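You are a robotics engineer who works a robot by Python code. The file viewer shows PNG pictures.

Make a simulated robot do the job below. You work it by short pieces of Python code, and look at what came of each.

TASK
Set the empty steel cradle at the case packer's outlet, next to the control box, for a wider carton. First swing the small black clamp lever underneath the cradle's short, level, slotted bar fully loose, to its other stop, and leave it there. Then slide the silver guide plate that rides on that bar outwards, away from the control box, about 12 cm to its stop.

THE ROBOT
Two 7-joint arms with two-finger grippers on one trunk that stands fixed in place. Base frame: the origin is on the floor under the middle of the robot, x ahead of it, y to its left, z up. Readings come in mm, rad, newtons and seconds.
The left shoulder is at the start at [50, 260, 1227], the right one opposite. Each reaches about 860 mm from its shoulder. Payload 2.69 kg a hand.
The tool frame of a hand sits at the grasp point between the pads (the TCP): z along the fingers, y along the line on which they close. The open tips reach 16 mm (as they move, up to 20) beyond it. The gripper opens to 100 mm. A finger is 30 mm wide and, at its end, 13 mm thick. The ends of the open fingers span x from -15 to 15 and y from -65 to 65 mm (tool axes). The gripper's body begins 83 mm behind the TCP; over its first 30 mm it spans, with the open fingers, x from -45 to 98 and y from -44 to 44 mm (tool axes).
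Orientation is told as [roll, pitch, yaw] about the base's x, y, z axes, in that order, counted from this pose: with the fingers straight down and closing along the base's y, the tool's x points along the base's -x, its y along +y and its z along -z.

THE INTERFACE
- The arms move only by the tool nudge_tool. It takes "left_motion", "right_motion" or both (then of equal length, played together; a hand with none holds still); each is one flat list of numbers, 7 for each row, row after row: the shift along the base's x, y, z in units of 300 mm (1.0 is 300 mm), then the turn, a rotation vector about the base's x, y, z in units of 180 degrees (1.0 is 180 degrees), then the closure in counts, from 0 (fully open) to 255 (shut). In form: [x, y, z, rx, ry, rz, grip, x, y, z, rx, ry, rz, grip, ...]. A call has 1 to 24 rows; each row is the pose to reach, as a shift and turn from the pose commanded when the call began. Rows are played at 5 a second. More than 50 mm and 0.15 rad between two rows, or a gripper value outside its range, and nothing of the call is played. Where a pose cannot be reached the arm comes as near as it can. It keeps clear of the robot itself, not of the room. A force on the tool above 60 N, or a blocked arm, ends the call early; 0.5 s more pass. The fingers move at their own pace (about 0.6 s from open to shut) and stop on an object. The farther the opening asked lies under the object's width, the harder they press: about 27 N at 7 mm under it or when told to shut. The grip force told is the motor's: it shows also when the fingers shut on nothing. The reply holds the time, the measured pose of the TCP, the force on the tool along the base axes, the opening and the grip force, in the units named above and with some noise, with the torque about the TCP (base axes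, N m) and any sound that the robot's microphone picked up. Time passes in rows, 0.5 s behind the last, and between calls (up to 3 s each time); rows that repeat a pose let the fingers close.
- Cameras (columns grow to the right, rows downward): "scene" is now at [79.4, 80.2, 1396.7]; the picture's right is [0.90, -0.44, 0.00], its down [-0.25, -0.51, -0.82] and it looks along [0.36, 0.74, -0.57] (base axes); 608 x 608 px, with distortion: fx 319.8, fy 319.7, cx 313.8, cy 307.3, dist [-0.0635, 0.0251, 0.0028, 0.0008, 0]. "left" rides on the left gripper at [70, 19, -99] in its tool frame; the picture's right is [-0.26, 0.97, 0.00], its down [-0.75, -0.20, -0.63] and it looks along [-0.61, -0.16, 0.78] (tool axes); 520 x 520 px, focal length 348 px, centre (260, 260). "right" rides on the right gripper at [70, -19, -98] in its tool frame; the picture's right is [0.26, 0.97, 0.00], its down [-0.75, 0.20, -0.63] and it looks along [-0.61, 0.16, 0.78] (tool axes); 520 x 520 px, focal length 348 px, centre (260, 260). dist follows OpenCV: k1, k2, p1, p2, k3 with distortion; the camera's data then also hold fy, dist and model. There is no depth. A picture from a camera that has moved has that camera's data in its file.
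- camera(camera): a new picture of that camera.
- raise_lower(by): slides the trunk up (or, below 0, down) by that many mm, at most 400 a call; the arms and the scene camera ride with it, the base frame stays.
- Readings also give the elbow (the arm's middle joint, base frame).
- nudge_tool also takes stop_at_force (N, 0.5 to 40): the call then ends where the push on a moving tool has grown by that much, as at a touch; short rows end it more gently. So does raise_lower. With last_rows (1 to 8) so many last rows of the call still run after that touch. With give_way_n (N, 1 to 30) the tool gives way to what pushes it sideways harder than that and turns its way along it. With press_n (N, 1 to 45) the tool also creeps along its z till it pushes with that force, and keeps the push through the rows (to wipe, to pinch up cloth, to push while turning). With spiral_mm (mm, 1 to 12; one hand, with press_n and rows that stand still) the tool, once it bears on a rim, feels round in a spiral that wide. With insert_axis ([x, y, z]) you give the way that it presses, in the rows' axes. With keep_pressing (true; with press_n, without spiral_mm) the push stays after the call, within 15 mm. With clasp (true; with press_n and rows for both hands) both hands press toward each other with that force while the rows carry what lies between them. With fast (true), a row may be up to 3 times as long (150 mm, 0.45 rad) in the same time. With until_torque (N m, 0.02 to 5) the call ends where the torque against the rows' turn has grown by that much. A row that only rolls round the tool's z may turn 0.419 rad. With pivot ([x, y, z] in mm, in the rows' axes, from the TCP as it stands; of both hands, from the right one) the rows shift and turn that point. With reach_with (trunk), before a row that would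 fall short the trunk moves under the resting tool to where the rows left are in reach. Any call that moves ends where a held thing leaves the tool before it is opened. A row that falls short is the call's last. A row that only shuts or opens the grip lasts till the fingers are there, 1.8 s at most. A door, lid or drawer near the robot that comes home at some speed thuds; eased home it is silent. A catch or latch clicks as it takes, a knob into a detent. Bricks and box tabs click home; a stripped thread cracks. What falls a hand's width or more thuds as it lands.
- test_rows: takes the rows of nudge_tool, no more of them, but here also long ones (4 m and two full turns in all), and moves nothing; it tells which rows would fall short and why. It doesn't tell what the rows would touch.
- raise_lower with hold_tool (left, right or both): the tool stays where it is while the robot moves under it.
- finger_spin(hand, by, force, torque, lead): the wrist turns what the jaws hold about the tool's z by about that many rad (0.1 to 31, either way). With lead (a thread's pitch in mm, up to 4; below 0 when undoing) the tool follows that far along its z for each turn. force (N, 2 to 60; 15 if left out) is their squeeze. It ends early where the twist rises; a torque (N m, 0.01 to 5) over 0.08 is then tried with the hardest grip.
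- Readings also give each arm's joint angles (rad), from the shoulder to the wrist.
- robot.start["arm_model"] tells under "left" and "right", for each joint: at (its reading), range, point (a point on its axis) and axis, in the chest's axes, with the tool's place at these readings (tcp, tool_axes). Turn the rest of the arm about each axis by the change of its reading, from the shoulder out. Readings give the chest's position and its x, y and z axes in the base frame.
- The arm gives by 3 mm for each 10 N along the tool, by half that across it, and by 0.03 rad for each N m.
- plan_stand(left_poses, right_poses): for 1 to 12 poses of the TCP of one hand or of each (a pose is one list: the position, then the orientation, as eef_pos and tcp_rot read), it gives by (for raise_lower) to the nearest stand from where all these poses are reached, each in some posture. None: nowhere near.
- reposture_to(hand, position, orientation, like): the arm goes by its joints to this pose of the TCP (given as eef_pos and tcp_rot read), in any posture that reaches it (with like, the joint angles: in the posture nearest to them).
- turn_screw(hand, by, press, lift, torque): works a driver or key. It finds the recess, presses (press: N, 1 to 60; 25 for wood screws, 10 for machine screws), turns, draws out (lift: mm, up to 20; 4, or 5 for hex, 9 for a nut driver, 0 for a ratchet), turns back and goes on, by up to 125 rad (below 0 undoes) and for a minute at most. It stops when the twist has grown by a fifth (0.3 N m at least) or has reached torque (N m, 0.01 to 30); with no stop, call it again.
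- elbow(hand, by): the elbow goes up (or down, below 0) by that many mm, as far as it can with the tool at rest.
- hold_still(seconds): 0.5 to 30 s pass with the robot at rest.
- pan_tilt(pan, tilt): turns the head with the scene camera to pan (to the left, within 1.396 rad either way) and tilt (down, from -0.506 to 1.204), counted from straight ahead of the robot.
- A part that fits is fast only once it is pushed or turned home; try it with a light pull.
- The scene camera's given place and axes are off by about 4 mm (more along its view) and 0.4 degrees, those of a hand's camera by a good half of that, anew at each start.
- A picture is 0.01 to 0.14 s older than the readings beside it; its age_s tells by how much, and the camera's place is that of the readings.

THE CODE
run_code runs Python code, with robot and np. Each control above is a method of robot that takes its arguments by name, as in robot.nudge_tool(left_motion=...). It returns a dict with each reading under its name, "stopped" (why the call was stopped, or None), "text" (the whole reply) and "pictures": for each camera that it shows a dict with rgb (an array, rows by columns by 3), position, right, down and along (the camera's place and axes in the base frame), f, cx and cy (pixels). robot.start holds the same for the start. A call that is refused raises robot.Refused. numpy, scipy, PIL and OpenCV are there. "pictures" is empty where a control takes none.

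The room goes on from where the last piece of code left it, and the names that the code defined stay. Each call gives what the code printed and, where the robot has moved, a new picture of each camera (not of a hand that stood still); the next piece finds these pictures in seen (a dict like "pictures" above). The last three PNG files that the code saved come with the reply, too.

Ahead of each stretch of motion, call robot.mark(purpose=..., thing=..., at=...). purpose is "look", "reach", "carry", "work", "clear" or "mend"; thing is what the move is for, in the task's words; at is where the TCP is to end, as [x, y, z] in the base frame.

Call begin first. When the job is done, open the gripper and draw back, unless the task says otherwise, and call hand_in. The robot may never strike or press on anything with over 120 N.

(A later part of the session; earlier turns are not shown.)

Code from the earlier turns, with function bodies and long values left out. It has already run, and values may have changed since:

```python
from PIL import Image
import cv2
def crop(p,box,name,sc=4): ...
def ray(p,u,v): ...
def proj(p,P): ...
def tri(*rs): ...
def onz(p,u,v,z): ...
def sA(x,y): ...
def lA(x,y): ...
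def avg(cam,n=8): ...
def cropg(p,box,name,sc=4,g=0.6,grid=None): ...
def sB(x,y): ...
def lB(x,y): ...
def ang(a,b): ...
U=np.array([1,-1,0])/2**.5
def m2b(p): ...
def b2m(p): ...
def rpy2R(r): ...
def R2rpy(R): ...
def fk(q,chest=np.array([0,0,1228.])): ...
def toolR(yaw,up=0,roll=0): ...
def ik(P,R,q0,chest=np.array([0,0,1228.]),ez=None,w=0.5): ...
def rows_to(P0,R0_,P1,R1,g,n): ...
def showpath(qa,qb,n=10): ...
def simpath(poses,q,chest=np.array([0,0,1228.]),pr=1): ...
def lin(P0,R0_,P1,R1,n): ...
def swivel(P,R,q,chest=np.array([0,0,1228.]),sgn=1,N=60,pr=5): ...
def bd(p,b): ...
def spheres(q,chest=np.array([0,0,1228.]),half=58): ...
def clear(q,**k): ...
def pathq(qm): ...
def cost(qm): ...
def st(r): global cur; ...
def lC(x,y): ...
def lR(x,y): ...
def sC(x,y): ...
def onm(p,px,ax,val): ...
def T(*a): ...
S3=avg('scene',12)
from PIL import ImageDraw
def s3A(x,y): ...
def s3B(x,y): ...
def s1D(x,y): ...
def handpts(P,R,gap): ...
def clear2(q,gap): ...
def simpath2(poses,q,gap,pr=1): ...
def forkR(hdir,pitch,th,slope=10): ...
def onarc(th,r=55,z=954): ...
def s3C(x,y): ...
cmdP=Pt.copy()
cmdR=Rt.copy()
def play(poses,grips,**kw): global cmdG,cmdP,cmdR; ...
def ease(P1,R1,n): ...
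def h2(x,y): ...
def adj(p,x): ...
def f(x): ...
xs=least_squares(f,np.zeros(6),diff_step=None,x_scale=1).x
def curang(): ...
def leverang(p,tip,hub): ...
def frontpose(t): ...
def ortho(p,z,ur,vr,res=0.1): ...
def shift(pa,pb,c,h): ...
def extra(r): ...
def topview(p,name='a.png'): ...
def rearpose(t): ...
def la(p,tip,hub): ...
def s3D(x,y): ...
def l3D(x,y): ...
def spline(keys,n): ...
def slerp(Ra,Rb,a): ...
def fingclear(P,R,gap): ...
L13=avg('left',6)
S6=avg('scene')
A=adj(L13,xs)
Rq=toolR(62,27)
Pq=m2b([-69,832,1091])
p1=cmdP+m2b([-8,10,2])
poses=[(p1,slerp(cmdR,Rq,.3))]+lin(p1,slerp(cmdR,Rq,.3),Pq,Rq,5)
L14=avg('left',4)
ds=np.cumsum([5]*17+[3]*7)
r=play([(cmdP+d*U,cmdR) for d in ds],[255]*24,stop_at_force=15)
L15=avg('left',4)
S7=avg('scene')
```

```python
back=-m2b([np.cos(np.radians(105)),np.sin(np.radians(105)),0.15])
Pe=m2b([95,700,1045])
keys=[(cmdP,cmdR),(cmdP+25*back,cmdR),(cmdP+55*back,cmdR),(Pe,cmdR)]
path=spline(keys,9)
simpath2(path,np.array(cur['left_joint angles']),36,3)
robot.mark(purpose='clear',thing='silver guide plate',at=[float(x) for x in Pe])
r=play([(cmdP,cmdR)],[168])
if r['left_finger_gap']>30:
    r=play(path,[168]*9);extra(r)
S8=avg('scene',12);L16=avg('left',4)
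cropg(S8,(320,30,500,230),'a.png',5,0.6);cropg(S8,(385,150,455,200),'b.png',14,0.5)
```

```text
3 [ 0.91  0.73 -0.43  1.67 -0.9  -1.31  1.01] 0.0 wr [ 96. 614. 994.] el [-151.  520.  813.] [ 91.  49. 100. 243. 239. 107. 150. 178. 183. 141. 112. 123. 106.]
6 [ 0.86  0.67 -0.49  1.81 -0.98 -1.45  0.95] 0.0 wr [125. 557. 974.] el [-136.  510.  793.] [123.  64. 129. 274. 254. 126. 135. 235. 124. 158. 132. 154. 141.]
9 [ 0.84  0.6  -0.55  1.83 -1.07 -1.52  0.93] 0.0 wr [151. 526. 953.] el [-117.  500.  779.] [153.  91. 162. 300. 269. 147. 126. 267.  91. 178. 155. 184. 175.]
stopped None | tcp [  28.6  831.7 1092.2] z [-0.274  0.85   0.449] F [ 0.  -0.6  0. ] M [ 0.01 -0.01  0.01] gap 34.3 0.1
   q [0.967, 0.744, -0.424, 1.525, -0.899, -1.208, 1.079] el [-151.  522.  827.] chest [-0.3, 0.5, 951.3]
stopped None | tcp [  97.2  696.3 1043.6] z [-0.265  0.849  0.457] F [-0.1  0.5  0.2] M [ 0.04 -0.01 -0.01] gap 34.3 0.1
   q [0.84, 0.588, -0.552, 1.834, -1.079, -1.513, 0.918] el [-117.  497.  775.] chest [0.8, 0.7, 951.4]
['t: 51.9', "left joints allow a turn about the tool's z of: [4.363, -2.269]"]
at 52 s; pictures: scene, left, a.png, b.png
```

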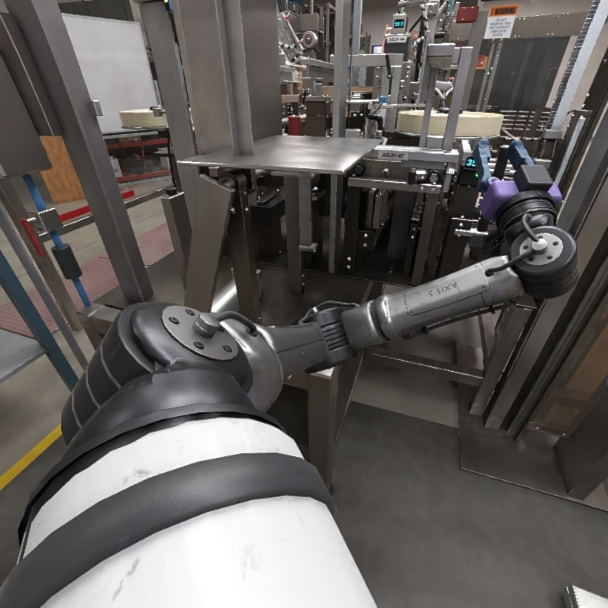

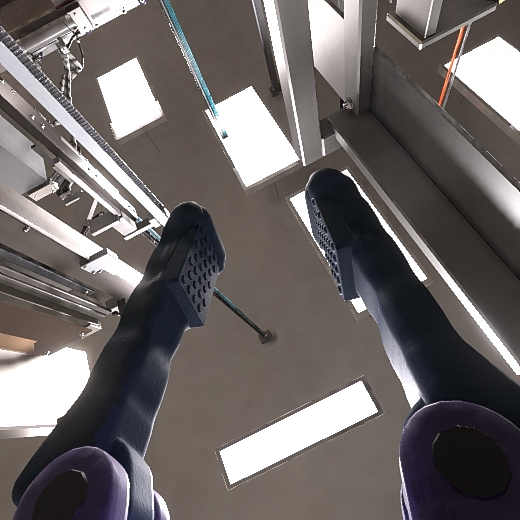

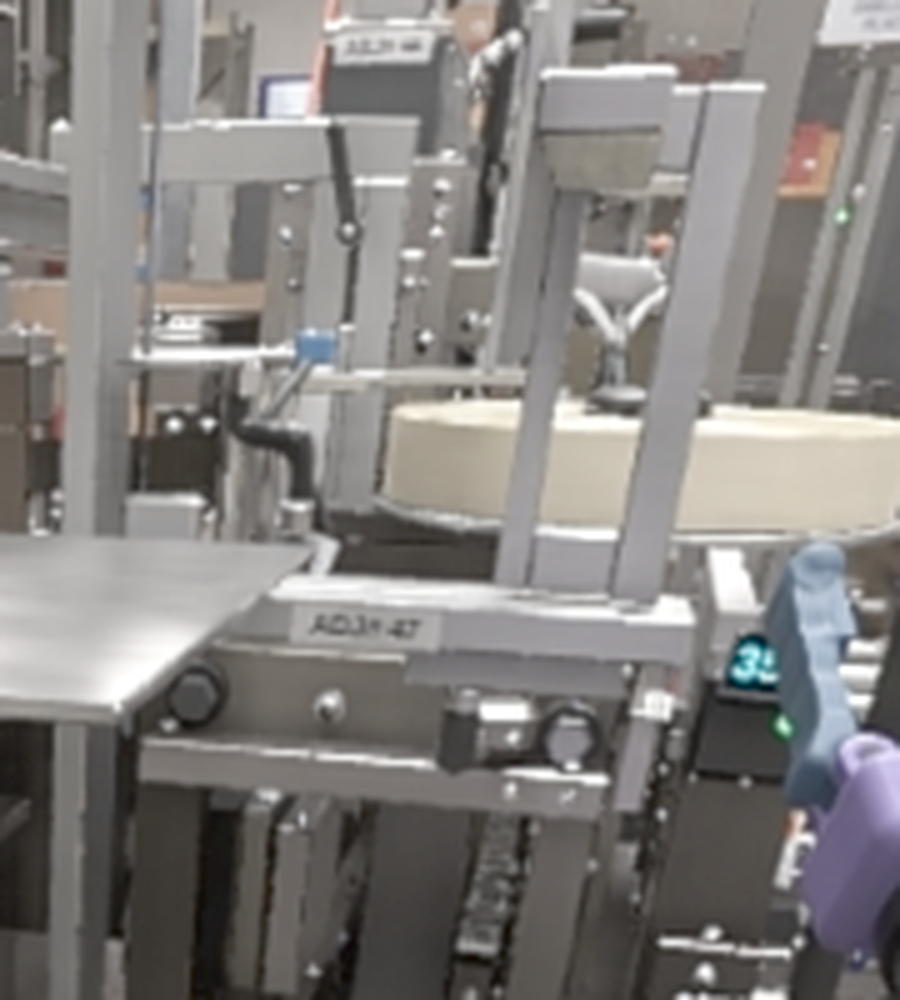

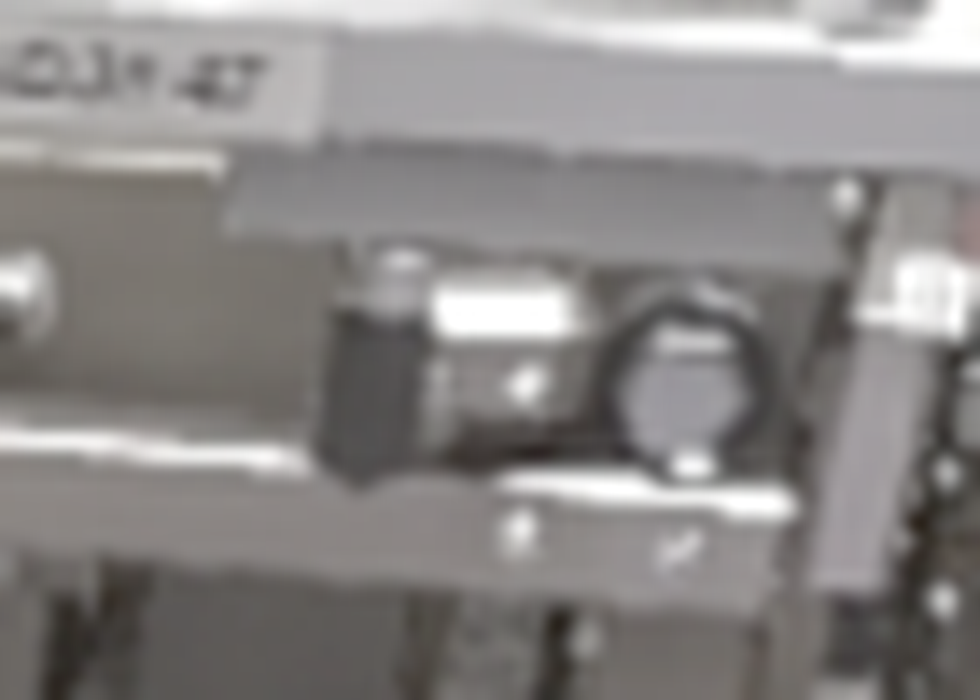

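```python
a=onm(S3,s3D(478,126),1,828);b=onm(S8,(320+764/5-.5,30+91/5-.5),1,828);print('post travel',a,b,b[0]-a[0])
print('hand cam post',onm(adj(L16,xs),(304,166),2,1189))
g=lambda p:cv2.resize(p['rgb'].mean(2).astype(np.float32),None,fx=8,fy=8,interpolation=cv2.INTER_CUBIC)
for nm,(x0,y0,x1,y1) in dict(guide=(425,42,475,70),label=(375,148,410,162)).items():
    m=cv2.matchTemplate(g(S8)[(y0-4)*8:(y1+4)*8,(x0-4)*8:(x1+4)*8],g(S7)[y0*8:y1*8,x0*8:x1*8],cv2.TM_CCOEFF_NORMED);print(nm,(np.array(cv2.minMaxLoc(m)[3])-32)/8)
box=(400,163,430,190);sc=16;ims=[]
for p in (S3,S8):
    cropg(p,box,'t.png',sc,0.5);ims.append(Image.open('t.png').copy())
im=ims[1].copy();dr=ImageDraw.Draw(im)
hub=m2b([-29,831,970]);off=np.array([385+378/14-.5,150+395/14-.5])-proj(S8,hub)
for th,c in ((86,'red'),(96,'yellow')):
    x,y=proj(S8,m2b([-29+75*np.cos(np.radians(th)),831+75*np.sin(np.radians(th)),949]))+off
    x=(x+.5-box[0])*sc;y=(y+.5-box[1])*sc;rr=2.8*sc;dr.ellipse((x-rr,y-rr,x+rr,y+rr),outline=c)
Image.fromarray(np.hstack([np.array(i) for i in ims+[im]])).save('a.png')
import os;os.remove('t.png')
```

```text
post travel [ -85.335  828.    1188.99 ] [  34.262  828.    1188.849] 119.59731515487965
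hand cam post [  32.576  830.109 1189.   ]
guide [-0.25 -0.5 ]
label [-0.125 -0.125]
at 52 s; pictures: a.png
```

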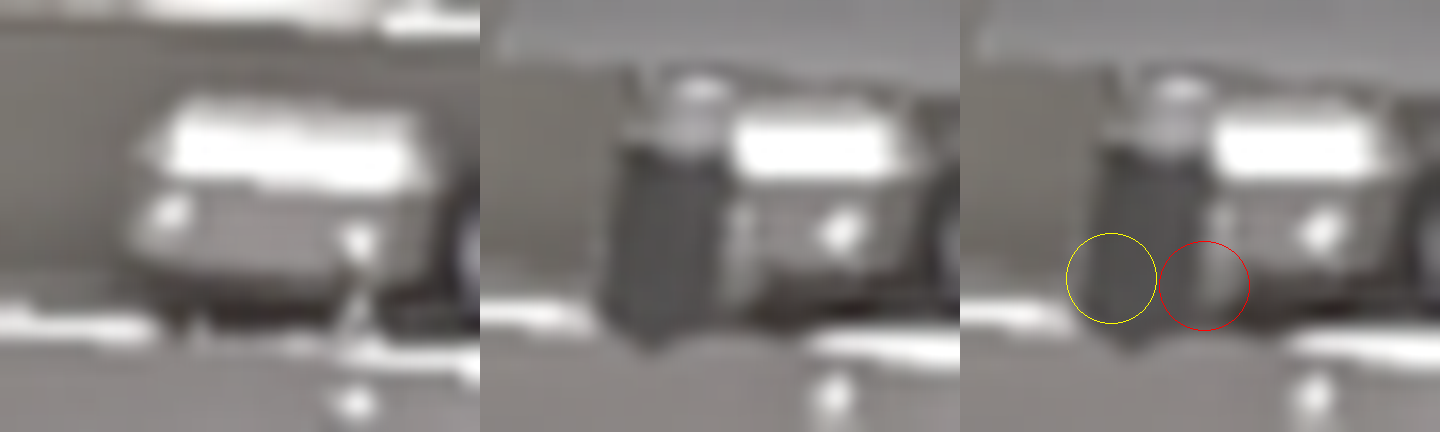

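Request:
hand_in()

```text
Handed in.
```

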